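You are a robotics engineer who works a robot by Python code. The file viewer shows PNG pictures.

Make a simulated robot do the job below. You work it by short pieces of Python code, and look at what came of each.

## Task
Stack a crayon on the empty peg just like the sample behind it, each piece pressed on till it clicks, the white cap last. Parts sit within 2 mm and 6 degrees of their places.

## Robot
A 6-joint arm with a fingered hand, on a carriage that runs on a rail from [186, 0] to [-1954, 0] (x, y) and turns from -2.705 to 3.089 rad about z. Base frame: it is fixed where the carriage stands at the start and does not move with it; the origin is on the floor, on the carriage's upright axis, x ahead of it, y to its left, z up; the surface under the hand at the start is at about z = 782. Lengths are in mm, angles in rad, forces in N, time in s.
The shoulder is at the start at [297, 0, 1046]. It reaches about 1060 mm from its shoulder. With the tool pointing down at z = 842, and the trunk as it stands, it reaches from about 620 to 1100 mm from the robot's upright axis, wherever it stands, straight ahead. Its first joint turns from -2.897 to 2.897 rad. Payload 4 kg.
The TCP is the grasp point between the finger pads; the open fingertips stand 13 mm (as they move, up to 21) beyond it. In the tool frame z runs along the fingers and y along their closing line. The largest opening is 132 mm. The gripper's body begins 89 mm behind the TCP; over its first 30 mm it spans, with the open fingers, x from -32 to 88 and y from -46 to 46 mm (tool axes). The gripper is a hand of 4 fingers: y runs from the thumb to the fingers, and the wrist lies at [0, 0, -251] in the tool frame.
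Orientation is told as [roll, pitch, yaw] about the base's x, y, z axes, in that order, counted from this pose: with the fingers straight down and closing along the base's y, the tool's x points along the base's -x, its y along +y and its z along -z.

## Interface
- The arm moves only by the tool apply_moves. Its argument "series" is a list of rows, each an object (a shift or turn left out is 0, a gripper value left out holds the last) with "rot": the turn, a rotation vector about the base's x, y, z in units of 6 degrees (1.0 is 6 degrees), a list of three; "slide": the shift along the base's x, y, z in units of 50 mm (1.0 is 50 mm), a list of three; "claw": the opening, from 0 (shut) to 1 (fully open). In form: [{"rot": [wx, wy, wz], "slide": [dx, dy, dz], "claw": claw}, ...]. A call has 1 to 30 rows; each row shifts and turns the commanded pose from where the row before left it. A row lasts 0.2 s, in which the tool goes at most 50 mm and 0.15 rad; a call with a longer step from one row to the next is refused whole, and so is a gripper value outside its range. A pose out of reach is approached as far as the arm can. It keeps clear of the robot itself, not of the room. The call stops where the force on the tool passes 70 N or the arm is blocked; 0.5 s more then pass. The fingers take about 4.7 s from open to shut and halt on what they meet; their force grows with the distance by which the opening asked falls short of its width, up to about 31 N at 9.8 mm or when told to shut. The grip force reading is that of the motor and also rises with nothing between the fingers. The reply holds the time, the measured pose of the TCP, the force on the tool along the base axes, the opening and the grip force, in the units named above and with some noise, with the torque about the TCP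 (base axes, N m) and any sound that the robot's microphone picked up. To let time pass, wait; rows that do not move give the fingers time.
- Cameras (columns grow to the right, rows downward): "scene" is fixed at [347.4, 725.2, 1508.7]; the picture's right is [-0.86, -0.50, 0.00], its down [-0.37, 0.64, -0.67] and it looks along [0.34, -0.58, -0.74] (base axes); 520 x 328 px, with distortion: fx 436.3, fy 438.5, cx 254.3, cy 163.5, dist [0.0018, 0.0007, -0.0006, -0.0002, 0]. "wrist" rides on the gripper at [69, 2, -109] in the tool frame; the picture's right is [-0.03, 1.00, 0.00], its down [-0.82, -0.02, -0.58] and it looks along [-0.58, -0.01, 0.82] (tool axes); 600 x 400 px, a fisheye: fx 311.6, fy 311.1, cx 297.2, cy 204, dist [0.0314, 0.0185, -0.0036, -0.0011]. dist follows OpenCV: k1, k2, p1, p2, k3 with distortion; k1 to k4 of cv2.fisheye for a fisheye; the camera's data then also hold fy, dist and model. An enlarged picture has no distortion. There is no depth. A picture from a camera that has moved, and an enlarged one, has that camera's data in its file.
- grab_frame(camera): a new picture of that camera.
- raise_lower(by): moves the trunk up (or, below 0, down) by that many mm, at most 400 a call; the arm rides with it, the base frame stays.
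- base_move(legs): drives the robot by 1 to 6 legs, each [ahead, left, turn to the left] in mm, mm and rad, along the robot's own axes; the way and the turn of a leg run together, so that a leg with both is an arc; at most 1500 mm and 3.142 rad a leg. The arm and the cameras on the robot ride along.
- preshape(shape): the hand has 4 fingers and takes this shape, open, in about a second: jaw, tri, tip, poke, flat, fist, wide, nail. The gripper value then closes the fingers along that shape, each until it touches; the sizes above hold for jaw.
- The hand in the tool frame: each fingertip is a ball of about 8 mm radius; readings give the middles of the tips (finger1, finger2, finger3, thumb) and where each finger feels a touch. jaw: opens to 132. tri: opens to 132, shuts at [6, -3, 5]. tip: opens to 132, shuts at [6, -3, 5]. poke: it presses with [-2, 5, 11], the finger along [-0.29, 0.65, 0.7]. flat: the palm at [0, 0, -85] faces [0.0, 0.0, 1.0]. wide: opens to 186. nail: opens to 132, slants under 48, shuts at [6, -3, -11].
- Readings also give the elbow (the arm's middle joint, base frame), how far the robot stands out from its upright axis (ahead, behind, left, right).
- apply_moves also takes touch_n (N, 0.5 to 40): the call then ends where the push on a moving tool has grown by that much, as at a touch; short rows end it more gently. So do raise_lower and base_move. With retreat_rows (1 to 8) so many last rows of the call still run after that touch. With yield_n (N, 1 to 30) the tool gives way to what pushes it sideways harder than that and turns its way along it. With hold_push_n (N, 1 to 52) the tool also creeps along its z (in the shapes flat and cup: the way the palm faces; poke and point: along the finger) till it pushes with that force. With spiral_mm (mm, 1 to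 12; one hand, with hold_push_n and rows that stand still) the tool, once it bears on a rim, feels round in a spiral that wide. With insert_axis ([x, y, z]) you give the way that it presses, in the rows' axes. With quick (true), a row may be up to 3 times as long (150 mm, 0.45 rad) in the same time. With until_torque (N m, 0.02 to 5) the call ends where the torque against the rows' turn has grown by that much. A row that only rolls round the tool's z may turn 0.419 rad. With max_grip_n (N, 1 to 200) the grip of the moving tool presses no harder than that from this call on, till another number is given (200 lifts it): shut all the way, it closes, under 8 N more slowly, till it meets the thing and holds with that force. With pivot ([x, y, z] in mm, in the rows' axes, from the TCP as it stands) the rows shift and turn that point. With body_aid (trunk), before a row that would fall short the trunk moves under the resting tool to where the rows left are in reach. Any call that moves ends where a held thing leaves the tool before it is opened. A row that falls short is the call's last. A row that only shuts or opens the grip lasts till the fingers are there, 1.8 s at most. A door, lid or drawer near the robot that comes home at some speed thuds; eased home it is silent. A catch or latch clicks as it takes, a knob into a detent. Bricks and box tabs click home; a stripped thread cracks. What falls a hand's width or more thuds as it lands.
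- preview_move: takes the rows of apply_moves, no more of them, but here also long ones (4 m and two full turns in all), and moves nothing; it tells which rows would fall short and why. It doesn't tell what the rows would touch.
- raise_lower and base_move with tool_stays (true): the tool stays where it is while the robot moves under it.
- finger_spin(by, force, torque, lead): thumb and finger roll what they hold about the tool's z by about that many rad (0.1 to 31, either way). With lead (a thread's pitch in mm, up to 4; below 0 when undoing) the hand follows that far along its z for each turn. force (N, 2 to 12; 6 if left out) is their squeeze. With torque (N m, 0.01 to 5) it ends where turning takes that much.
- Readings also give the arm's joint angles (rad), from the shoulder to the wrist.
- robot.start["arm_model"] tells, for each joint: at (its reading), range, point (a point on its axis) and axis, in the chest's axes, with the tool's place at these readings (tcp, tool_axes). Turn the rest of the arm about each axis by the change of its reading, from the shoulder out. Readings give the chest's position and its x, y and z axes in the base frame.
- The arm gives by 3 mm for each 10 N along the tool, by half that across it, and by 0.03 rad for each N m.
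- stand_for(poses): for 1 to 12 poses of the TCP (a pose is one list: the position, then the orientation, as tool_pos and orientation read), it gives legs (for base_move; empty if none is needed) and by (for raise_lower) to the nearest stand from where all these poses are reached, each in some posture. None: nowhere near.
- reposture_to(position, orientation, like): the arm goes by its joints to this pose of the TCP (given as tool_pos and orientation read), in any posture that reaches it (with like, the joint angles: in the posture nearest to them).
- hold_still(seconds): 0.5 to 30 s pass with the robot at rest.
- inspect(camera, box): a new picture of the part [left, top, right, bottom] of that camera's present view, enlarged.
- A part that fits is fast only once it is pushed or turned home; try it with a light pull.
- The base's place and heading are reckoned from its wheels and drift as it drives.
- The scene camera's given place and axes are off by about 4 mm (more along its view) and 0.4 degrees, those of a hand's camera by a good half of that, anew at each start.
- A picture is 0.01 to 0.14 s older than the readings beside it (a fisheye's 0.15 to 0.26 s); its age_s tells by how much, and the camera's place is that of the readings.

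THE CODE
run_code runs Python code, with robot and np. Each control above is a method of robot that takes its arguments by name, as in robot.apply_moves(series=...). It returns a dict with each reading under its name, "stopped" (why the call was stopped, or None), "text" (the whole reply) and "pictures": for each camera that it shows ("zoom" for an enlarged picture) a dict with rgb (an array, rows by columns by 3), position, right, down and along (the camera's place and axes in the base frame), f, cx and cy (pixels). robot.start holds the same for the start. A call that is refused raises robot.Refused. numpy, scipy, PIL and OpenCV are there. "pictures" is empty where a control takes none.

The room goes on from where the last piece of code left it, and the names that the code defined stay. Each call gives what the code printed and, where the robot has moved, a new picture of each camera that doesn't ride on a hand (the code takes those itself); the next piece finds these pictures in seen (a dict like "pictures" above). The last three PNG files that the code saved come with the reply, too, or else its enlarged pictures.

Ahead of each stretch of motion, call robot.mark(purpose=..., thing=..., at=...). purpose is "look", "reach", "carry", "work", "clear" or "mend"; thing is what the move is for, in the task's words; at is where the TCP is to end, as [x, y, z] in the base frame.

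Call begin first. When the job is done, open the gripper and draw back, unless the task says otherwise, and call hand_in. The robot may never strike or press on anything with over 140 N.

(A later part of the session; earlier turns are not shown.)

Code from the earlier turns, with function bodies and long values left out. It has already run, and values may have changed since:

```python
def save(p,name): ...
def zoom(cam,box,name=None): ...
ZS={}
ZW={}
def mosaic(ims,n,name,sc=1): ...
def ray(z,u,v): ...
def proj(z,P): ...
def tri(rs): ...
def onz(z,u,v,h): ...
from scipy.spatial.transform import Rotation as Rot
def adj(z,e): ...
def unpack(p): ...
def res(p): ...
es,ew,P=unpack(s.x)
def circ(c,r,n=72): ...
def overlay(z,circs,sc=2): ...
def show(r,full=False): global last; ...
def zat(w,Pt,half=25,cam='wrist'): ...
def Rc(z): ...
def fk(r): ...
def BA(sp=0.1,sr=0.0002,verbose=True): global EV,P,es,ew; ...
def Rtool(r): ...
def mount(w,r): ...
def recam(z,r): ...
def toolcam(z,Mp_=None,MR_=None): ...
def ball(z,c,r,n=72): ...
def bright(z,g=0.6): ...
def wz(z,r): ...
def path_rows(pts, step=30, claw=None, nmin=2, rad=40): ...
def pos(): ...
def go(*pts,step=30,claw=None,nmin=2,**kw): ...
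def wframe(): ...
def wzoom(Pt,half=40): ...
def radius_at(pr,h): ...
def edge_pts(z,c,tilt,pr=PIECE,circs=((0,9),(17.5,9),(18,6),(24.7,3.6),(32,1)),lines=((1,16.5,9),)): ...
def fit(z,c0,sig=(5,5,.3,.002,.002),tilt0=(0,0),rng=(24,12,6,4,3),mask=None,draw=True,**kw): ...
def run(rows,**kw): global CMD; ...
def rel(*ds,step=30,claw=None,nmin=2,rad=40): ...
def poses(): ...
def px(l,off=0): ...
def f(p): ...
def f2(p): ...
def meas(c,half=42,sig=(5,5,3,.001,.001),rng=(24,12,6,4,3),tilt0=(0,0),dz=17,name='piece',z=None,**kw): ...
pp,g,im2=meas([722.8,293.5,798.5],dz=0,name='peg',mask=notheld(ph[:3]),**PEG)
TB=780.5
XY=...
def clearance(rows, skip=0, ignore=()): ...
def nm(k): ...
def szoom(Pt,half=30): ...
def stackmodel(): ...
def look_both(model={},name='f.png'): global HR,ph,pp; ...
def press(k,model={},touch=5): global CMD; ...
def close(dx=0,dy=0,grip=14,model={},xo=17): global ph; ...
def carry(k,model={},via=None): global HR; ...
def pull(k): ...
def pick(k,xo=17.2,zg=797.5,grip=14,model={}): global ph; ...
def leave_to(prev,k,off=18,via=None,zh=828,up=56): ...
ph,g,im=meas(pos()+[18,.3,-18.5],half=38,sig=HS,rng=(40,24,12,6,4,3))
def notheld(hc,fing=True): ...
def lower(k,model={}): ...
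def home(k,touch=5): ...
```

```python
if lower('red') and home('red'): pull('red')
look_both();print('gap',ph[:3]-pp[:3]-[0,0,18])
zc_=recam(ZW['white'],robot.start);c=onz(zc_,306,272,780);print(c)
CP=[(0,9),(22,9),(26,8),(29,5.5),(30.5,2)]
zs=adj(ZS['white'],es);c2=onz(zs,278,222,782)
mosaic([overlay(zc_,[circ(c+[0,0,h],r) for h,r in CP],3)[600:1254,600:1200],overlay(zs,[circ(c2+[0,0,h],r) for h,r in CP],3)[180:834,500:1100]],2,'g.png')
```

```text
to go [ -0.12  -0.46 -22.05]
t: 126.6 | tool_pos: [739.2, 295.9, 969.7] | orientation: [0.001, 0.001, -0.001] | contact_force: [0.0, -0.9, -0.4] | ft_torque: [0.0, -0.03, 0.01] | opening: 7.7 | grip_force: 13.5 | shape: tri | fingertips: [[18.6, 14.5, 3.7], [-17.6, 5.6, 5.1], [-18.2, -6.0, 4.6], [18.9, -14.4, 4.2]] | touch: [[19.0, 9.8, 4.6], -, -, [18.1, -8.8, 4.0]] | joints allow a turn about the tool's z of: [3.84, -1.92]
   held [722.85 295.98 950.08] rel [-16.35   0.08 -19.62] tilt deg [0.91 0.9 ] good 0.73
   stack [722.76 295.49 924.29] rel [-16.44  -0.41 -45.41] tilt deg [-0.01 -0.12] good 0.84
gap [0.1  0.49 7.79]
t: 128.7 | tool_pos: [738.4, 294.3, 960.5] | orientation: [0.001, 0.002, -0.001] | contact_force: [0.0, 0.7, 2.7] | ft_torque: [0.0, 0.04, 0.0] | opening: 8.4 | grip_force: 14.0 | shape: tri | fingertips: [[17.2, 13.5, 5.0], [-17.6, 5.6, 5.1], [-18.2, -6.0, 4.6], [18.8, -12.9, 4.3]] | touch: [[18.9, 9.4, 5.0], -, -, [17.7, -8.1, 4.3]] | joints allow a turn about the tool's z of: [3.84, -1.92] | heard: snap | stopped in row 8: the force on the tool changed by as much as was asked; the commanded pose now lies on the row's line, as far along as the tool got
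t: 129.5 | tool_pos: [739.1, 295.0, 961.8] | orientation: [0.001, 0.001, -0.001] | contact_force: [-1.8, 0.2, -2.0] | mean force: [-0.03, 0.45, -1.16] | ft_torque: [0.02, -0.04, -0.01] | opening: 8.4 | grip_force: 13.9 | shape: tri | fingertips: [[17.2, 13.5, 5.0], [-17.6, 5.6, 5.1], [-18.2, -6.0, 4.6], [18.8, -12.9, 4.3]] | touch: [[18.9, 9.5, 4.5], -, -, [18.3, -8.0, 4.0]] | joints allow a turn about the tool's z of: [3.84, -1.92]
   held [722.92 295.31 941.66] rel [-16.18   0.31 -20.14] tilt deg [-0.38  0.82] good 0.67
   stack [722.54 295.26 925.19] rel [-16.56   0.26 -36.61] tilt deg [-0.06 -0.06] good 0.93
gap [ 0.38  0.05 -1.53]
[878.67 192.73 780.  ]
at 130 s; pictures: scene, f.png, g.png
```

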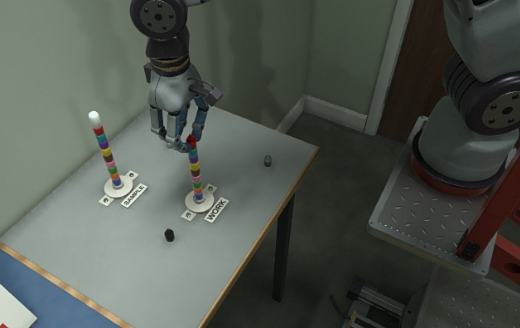

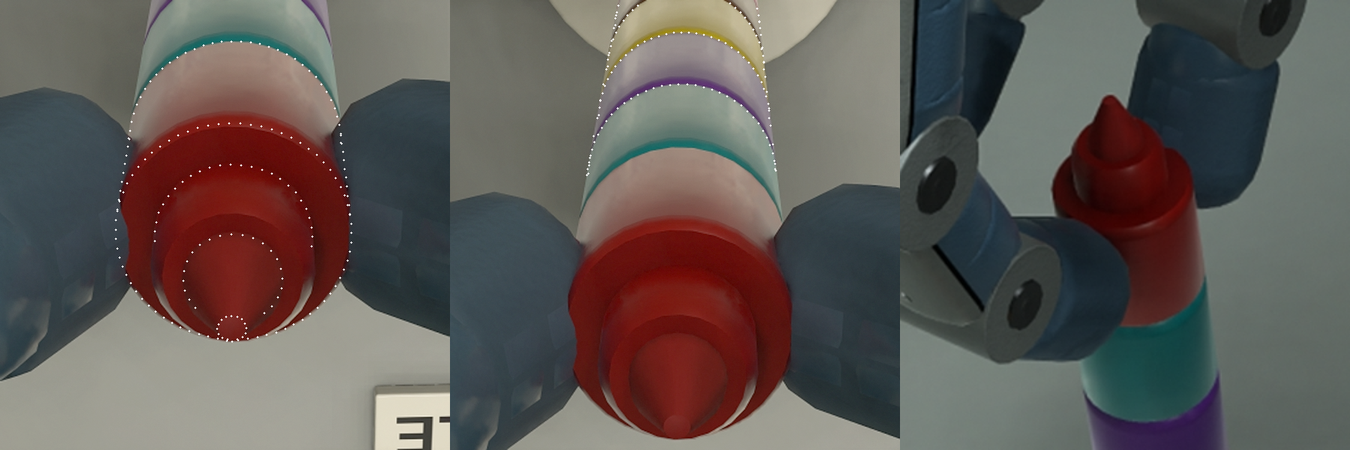

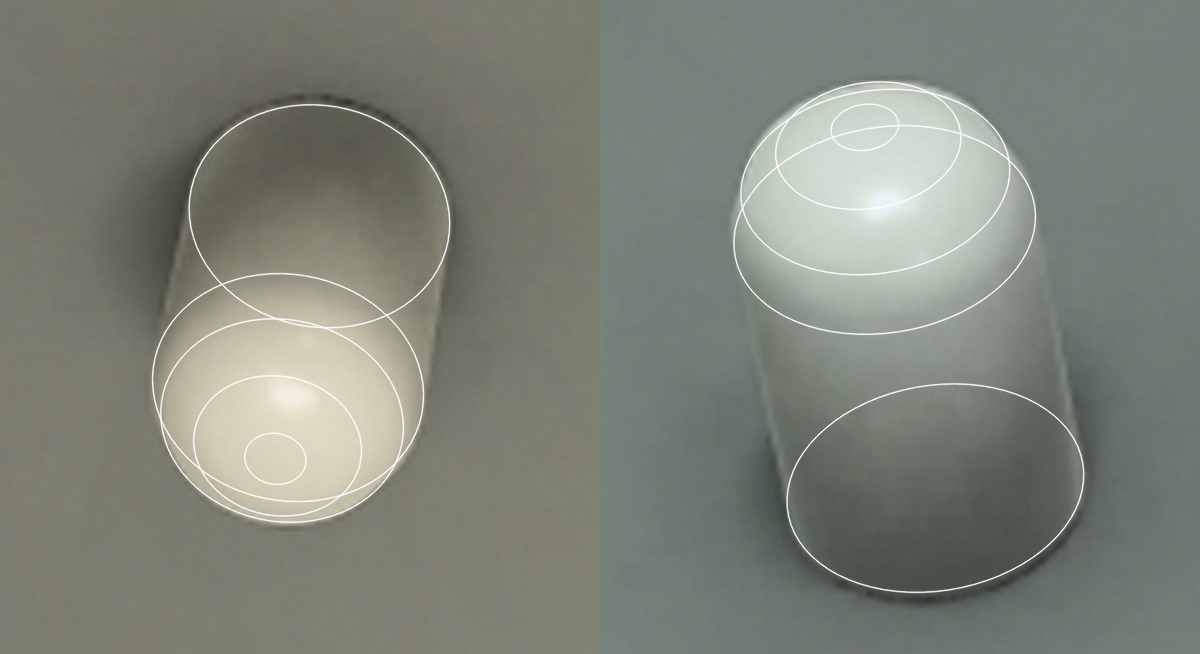

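```python
N=9
_edge=edge_pts
def edge_pts(z,c,tilt,dome=None,**kw):
    X,T=_edge(z,c,tilt,**kw)
    if dome:
        R=Rot.from_rotvec([tilt[0],tilt[1],0]).as_matrix();o=R.T@(z['position']-c)
        B=ball(dict(position=o),[0,0,dome],9,73);Tb=np.roll(B[:-1],-1,0)-np.roll(B[:-1],1,0);B=B[:-1];Tb/=np.linalg.norm(Tb,axis=1)[:,None];m=B[:,2]>=dome
        X=np.vstack([X,B[m]]);T=np.vstack([T,Tb[m]])
    return X,T
CAP=dict(pr=[(0,9),(23,9),(27,8),(30,5.6),(32,1)],circs=((0,9),),lines=((1,22,9),),dome=23)
XY['white']=[877,192]
leave_to('red','white',off=17.3,via=[[850,215,995],[894.3,192,880]],up=60)
save(wframe(),'w.png')
ims=[]
for dm in (22,23,24):
    CAP['dome']=dm;p,g,im=meas(XY['white']+[TB-1],sig=(5,5,.5,.001,.001),**CAP);ims.append(im)
mosaic(ims,3,'f.png',.75)
```

```text
clearance {'stack': 6.3, 'white': 11.0}
t: 131.0 | tool_pos: [739.1, 295.0, 962.3] | orientation: [0.001, 0.001, -0.001] | contact_force: [-0.6, -0.1, -0.1] | mean force: [0.04, -0.06, -0.78] | ft_torque: [0.02, 0.02, -0.03] | opening: 32.2 | grip_force: 0.0 | shape: tri | fingertips: [[17.7, 24.0, 4.3], [-17.8, 23.3, 4.2], [-18.1, -23.3, 4.6], [18.5, -24.5, 5.0]] | joints allow a turn about the tool's z of: [3.84, -1.92]
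t: 134.4 | tool_pos: [894.4, 191.0, 826.6] | orientation: [0.001, 0.001, -0.001] | contact_force: [-0.4, 0.5, -0.3] | ft_torque: [0.01, -0.03, -0.02] | opening: 31.9 | grip_force: 0.1 | shape: tri | fingertips: [[17.7, 24.0, 4.3], [-17.8, 23.3, 4.2], [-18.1, -23.3, 4.6], [18.9, -24.1, 5.1]] | joints allow a turn about the tool's z of: [4.189, -1.745]
   piece [876.46 193.08 779.29] rel [-17.94   2.08 -47.31] tilt deg [-0.01 -0.03] good 1.00
   piece [876.72 193.08 777.94] rel [-17.68   2.08 -48.66] tilt deg [-0.01 -0.08] good 0.97
   piece [876.71 193.09 777.06] rel [-17.69   2.09 -49.54] tilt deg [-0.01 -0.1 ] good 0.80
at 134 s; pictures: scene, w.png, f.png
```

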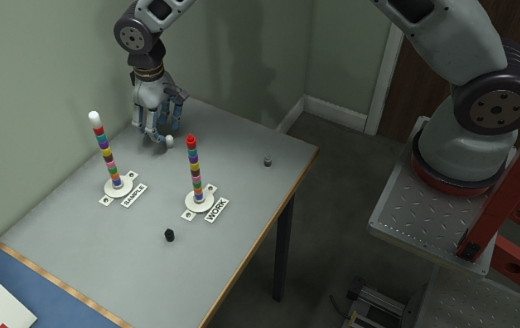

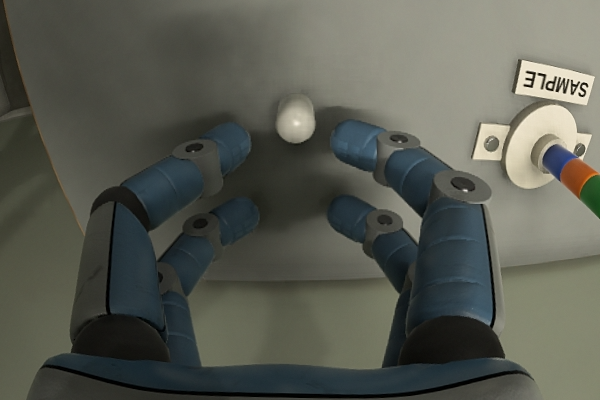

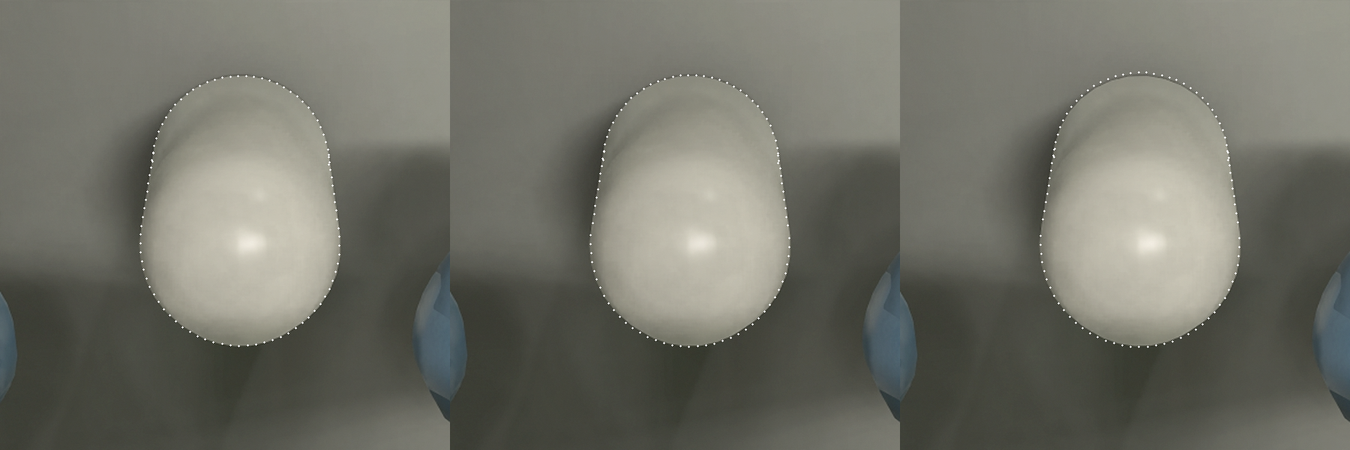

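```python
CAP['dome']=22.2
if pick('white',zg=798.8,model=CAP):
    # depth from the cap's outline alone is weak: take it from the table
    ph,g,im=meas(np.r_[ph[:2],780.2],sig=(5,5,.3,.05,.05),tilt0=ph[3:],**CAP)
    carry('white',model=CAP)
```

```text
piece [876.43 193.09 779.29] rel [-17.97   2.09 -47.31] tilt deg [-0.01 -0.07] good 1.00
clearance {}
t: 135.7 | tool_pos: [893.3, 193.0, 800.3] | orientation: [0.001, 0.001, -0.001] | contact_force: [1.0, -0.2, -0.1] | ft_torque: [0.0, 0.0, 0.04] | opening: 26.6 | grip_force: 0.0 | shape: tri | fingertips: [[18.6, 21.2, 4.2], [-18.6, 20.8, 5.4], [-17.8, -21.2, 5.2], [19.0, -21.9, 4.9]] | joints allow a turn about the tool's z of: [4.189, -1.745]
   piece [876.06 192.48 780.81] rel [-17.24  -0.52 -19.49] tilt deg [-0.01  0.04] good 0.97
t: 137.4 | tool_pos: [893.4, 193.0, 800.1] | orientation: [0.001, 0.001, -0.001] | contact_force: [-0.4, 0.8, 0.3] | mean force: [0.05, -0.02, 0.28] | ft_torque: [-0.04, 0.01, -0.02] | opening: 8.6 | grip_force: 14.0 | shape: tri | fingertips: [[17.8, 13.2, 4.8], [-18.3, 5.2, 3.5], [-17.9, -5.3, 3.8], [19.5, -14.3, 4.6]] | touch: [[19.0, 9.5, 5.4], -, -, [18.0, -9.1, 4.5]] | joints allow a turn about the tool's z of: [4.189, -1.745]
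   piece [876.16 192.83 781.72] rel [-17.24  -0.17 -18.38] tilt deg [0.28 0.34] good 0.86
   piece [876.4  192.84 780.85] rel [-17.    -0.16 -19.25] tilt deg [0.3  1.23] good 0.80
clearance {}
t: 140.7 | tool_pos: [740.6, 295.8, 1000.8] | orientation: [0.001, 0.001, -0.001] | contact_force: [-0.3, 0.1, -0.5] | ft_torque: [0.0, 0.0, 0.0] | opening: 8.6 | grip_force: 14.3 | shape: tri | fingertips: [[17.8, 13.2, 4.8], [-18.3, 5.2, 3.5], [-17.9, -5.3, 3.8], [19.5, -14.3, 4.6]] | touch: [[19.1, 9.3, 5.0], -, -, [17.5, -9.5, 5.0]] | joints allow a turn about the tool's z of: [3.84, -1.92]
   held [723.44 295.82 982.26] rel [-17.16   0.02 -18.54] tilt deg [0.16 0.64] good 0.78
   stack [723.57 295.67 943.28] rel [-17.03  -0.13 -57.52] tilt deg [-0.   -0.02] good 0.87
at 141 s; pictures: scene, h.png, f.png
```

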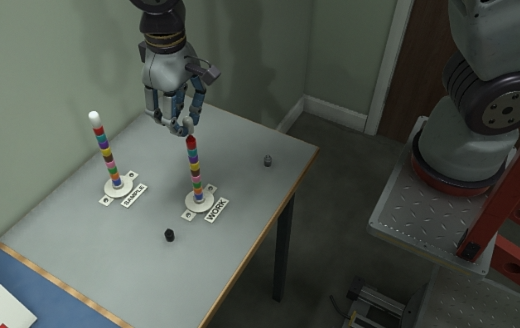

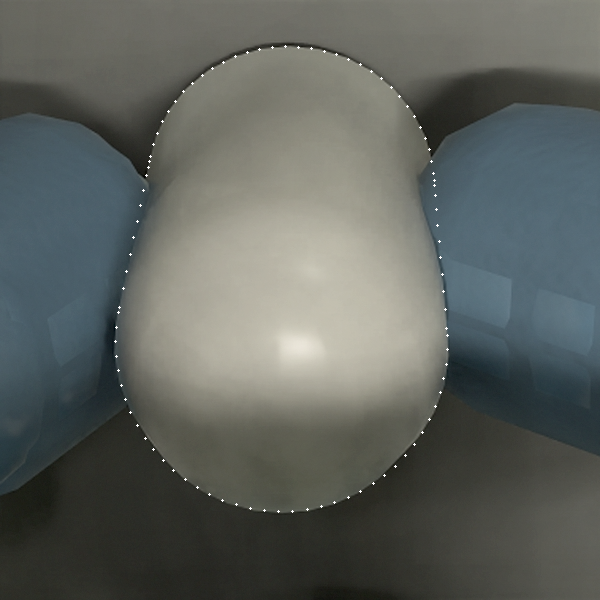

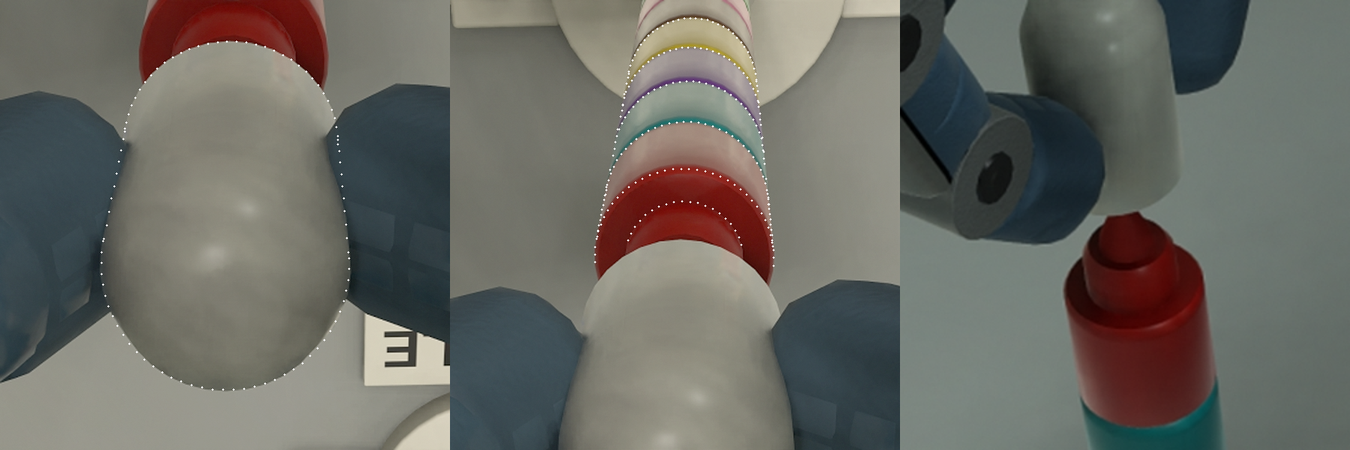

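```python
if lower('white',CAP) and home('white'): pull('white')
look_both(CAP);print('gap',ph[:3]-pp[:3]-[0,0,18])
```

```text
to go [  0.13  -0.15 -20.99]
t: 141.9 | tool_pos: [740.1, 294.6, 987.5] | orientation: [0.001, 0.001, -0.001] | contact_force: [0.3, -0.1, 0.2] | ft_torque: [-0.01, 0.0, 0.03] | opening: 8.6 | grip_force: 13.8 | shape: tri | fingertips: [[17.8, 13.2, 4.8], [-18.3, 5.2, 3.5], [-17.9, -5.3, 3.8], [19.5, -14.3, 4.6]] | touch: [[18.5, 8.8, 6.1], -, -, [18.3, -8.6, 5.2]] | joints allow a turn about the tool's z of: [3.84, -1.92]
   held [722.85 294.63 969.28] rel [-17.25   0.03 -18.22] tilt deg [0.15 0.41] good 0.81
   stack [722.76 294.43 942.6 ] rel [-17.34  -0.17 -44.9 ] tilt deg [-0.03 -0.12] good 0.85
gap [0.09 0.21 8.68]
t: 143.9 | tool_pos: [741.2, 294.1, 980.1] | orientation: [0.001, 0.002, -0.001] | contact_force: [0.1, 0.8, 1.2] | ft_torque: [-0.02, 0.0, -0.03] | opening: 9.0 | grip_force: 14.1 | shape: tri | fingertips: [[17.8, 13.2, 4.8], [-18.3, 5.2, 3.5], [-17.9, -5.3, 3.8], [19.5, -14.3, 4.6]] | touch: [[19.1, 9.0, 5.1], -, -, [17.4, -8.9, 4.7]] | joints allow a turn about the tool's z of: [4.014, -1.92] | heard: snap | stopped in row 7: the force on the tool changed by as much as was asked; the commanded pose now lies on the row's line, as far along as the tool got
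t: 144.8 | tool_pos: [740.6, 296.6, 979.2] | orientation: [0.001, 0.001, -0.001] | contact_force: [-0.1, 0.0, -0.3] | mean force: [-0.2, -0.01, -1.2] | ft_torque: [0.0, -0.01, 0.02] | opening: 9.0 | grip_force: 14.2 | shape: tri | fingertips: [[17.8, 13.2, 4.8], [-18.3, 5.2, 3.5], [-17.9, -5.3, 3.8], [19.5, -14.3, 4.6]] | touch: [[19.4, 9.9, 4.9], -, -, [18.4, -9.5, 5.2]] | joints allow a turn about the tool's z of: [4.014, -1.92]
   held [723.32 296.59 961.03] rel [-17.28  -0.01 -18.17] tilt deg [0.07 0.68] good 0.79
   stack [723.17 296.54 943.12] rel [-17.43  -0.06 -36.08] tilt deg [-0.07  0.1 ] good 0.98
gap [ 0.15  0.04 -0.08]
at 145 s; pictures: scene, f.png
```

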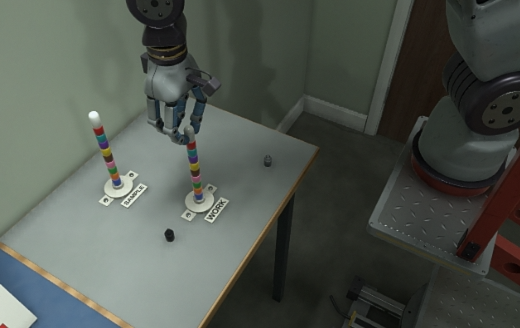

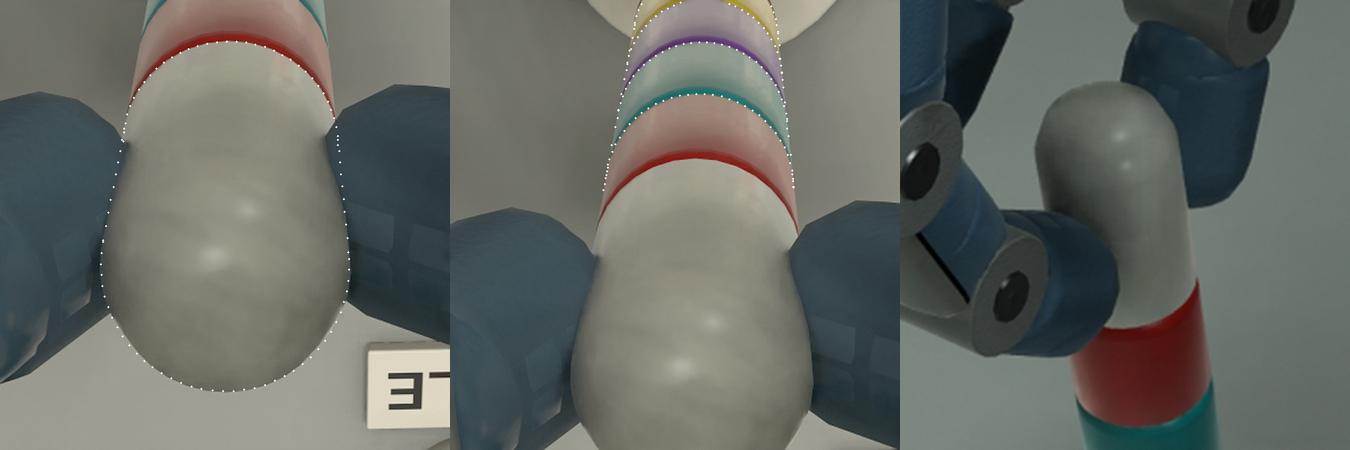

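```python
t=np.array([715,255,1105.])
robot.mark(purpose='clear',thing='white cap',at=list(t))
run([dict(claw=0.28)])
assert last['opening']>30
d=t-pos()
run(rel([0,0,85],d,step=16,claw=1.0,rad=30))
a=zoom('scene',[60,100,290,245]);b=zoom('scene',[165,120,225,172]);c=zoom('scene',[170,162,230,214])
b=adj(b,es);c=adj(c,es);cc=[circ(P['peg']+[0,0,-7+18*i],9) for i in range(10)]
mosaic([a['rgb']],1,'z.png',2.4)
mosaic([overlay(b,[],2)[:,250:750],overlay(b,cc)[:,250:750],overlay(c,[],2)[:,250:750],overlay(c,cc)[:,250:750]],2,'g.png')
```

```text
t: 146.3 | tool_pos: [740.6, 296.6, 979.6] | orientation: [0.001, 0.001, -0.001] | contact_force: [-0.5, -0.6, 0.2] | mean force: [-0.25, -0.21, -0.4] | ft_torque: [-0.02, -0.04, -0.02] | opening: 38.7 | grip_force: 0.0 | shape: tri | fingertips: [[17.4, 26.9, 4.8], [-19.0, 26.5, 5.3], [-17.2, -26.4, 5.2], [18.6, -27.2, 4.8]] | joints allow a turn about the tool's z of: [4.014, -1.92]
t: 149.4 | tool_pos: [715.9, 253.6, 1106.9] | orientation: [0.001, 0.001, -0.001] | contact_force: [0.1, -0.8, 0.0] | ft_torque: [0.0, 0.01, -0.01] | opening: 131.0 | grip_force: 0.0 | shape: tri | fingertips: [[18.1, 74.2, 4.9], [-18.3, 74.3, 4.6], [-17.8, -74.2, 5.5], [18.8, -74.6, 5.0]] | joints allow a turn about the tool's z of: [4.014, -1.92]
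at 149 s; pictures: scene, z.png, g.png
```

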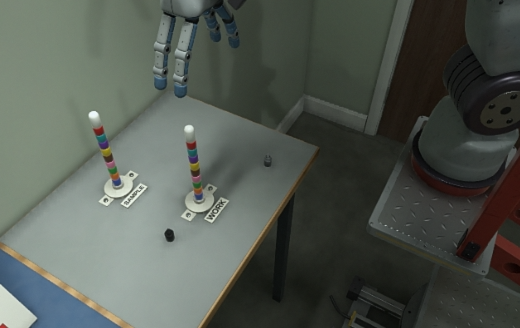

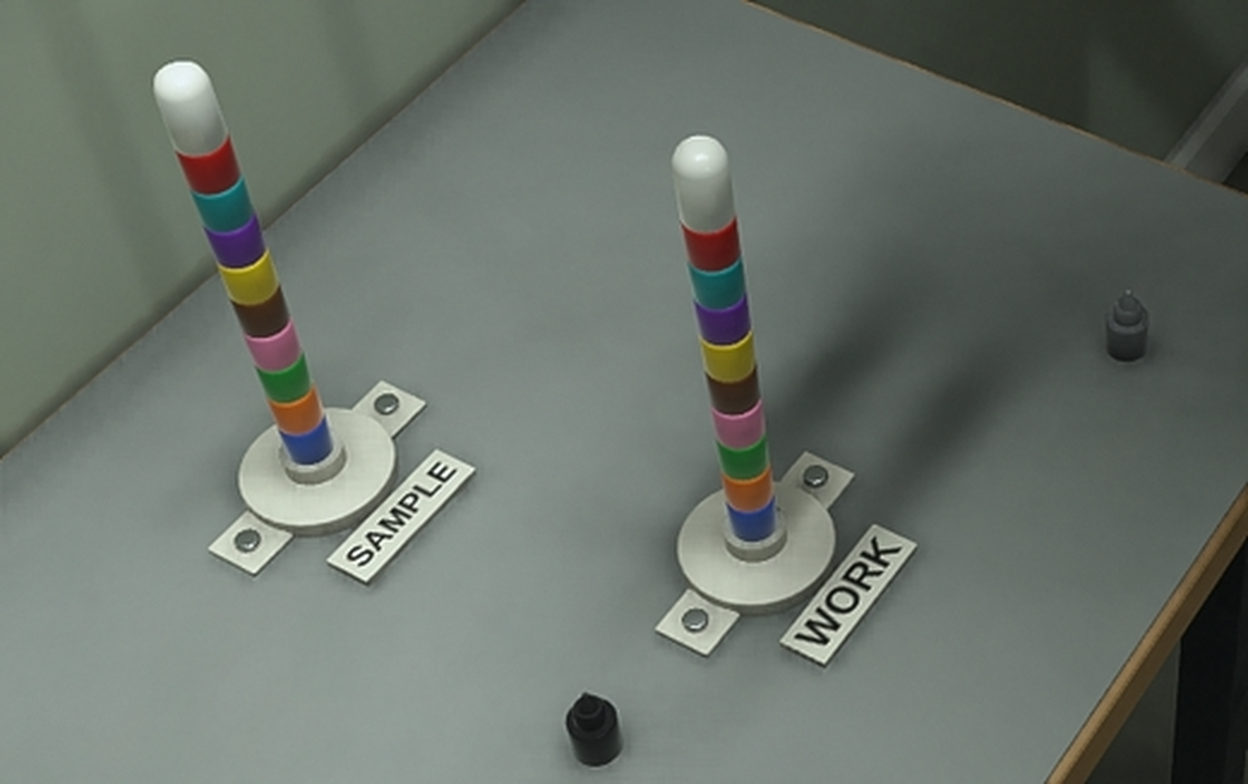

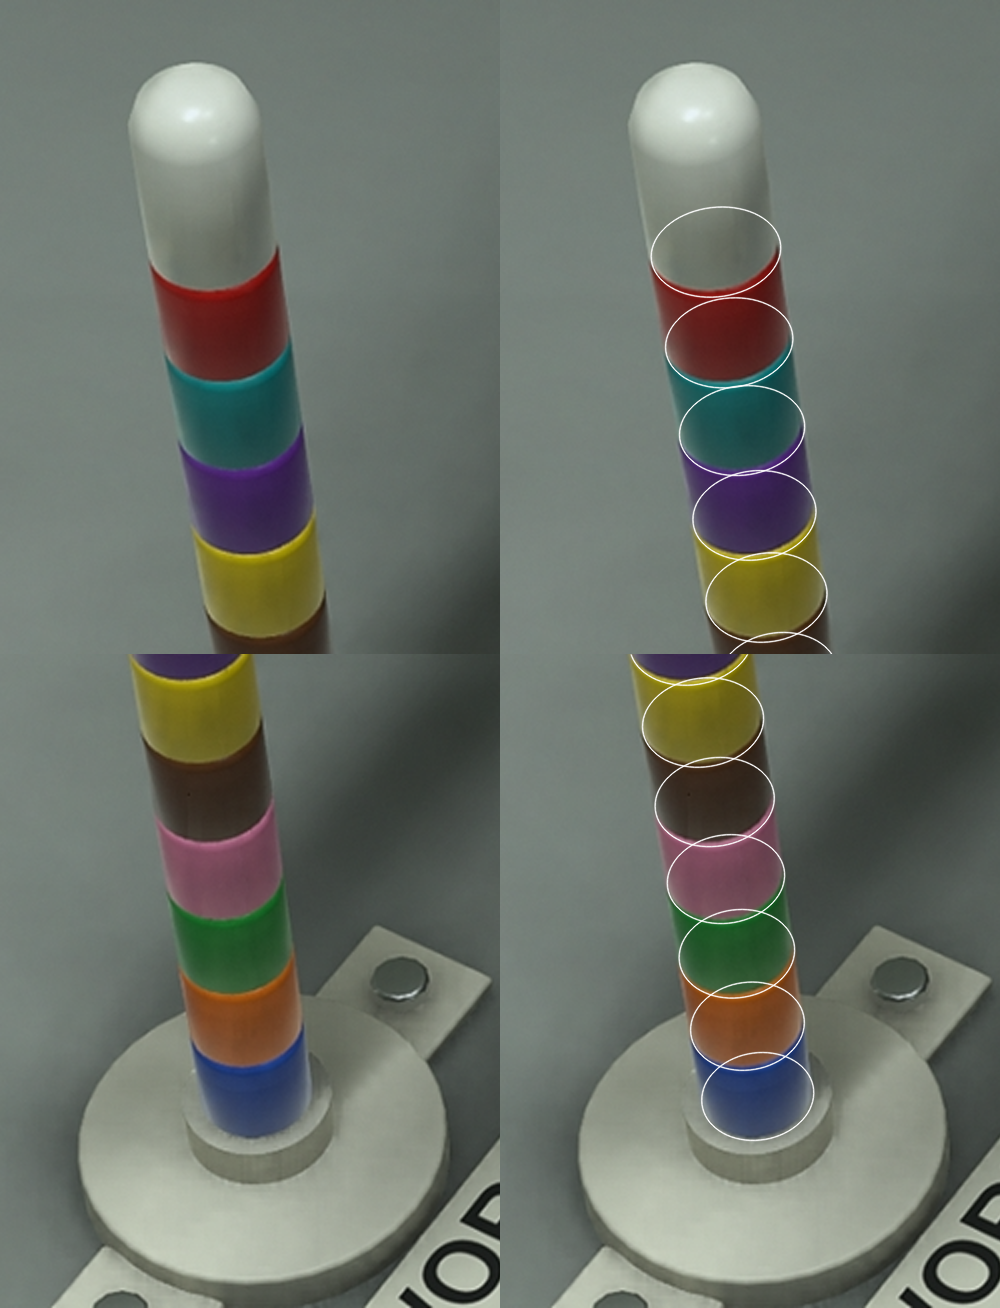

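Request:
hand_in()

```text
Handed in.
```

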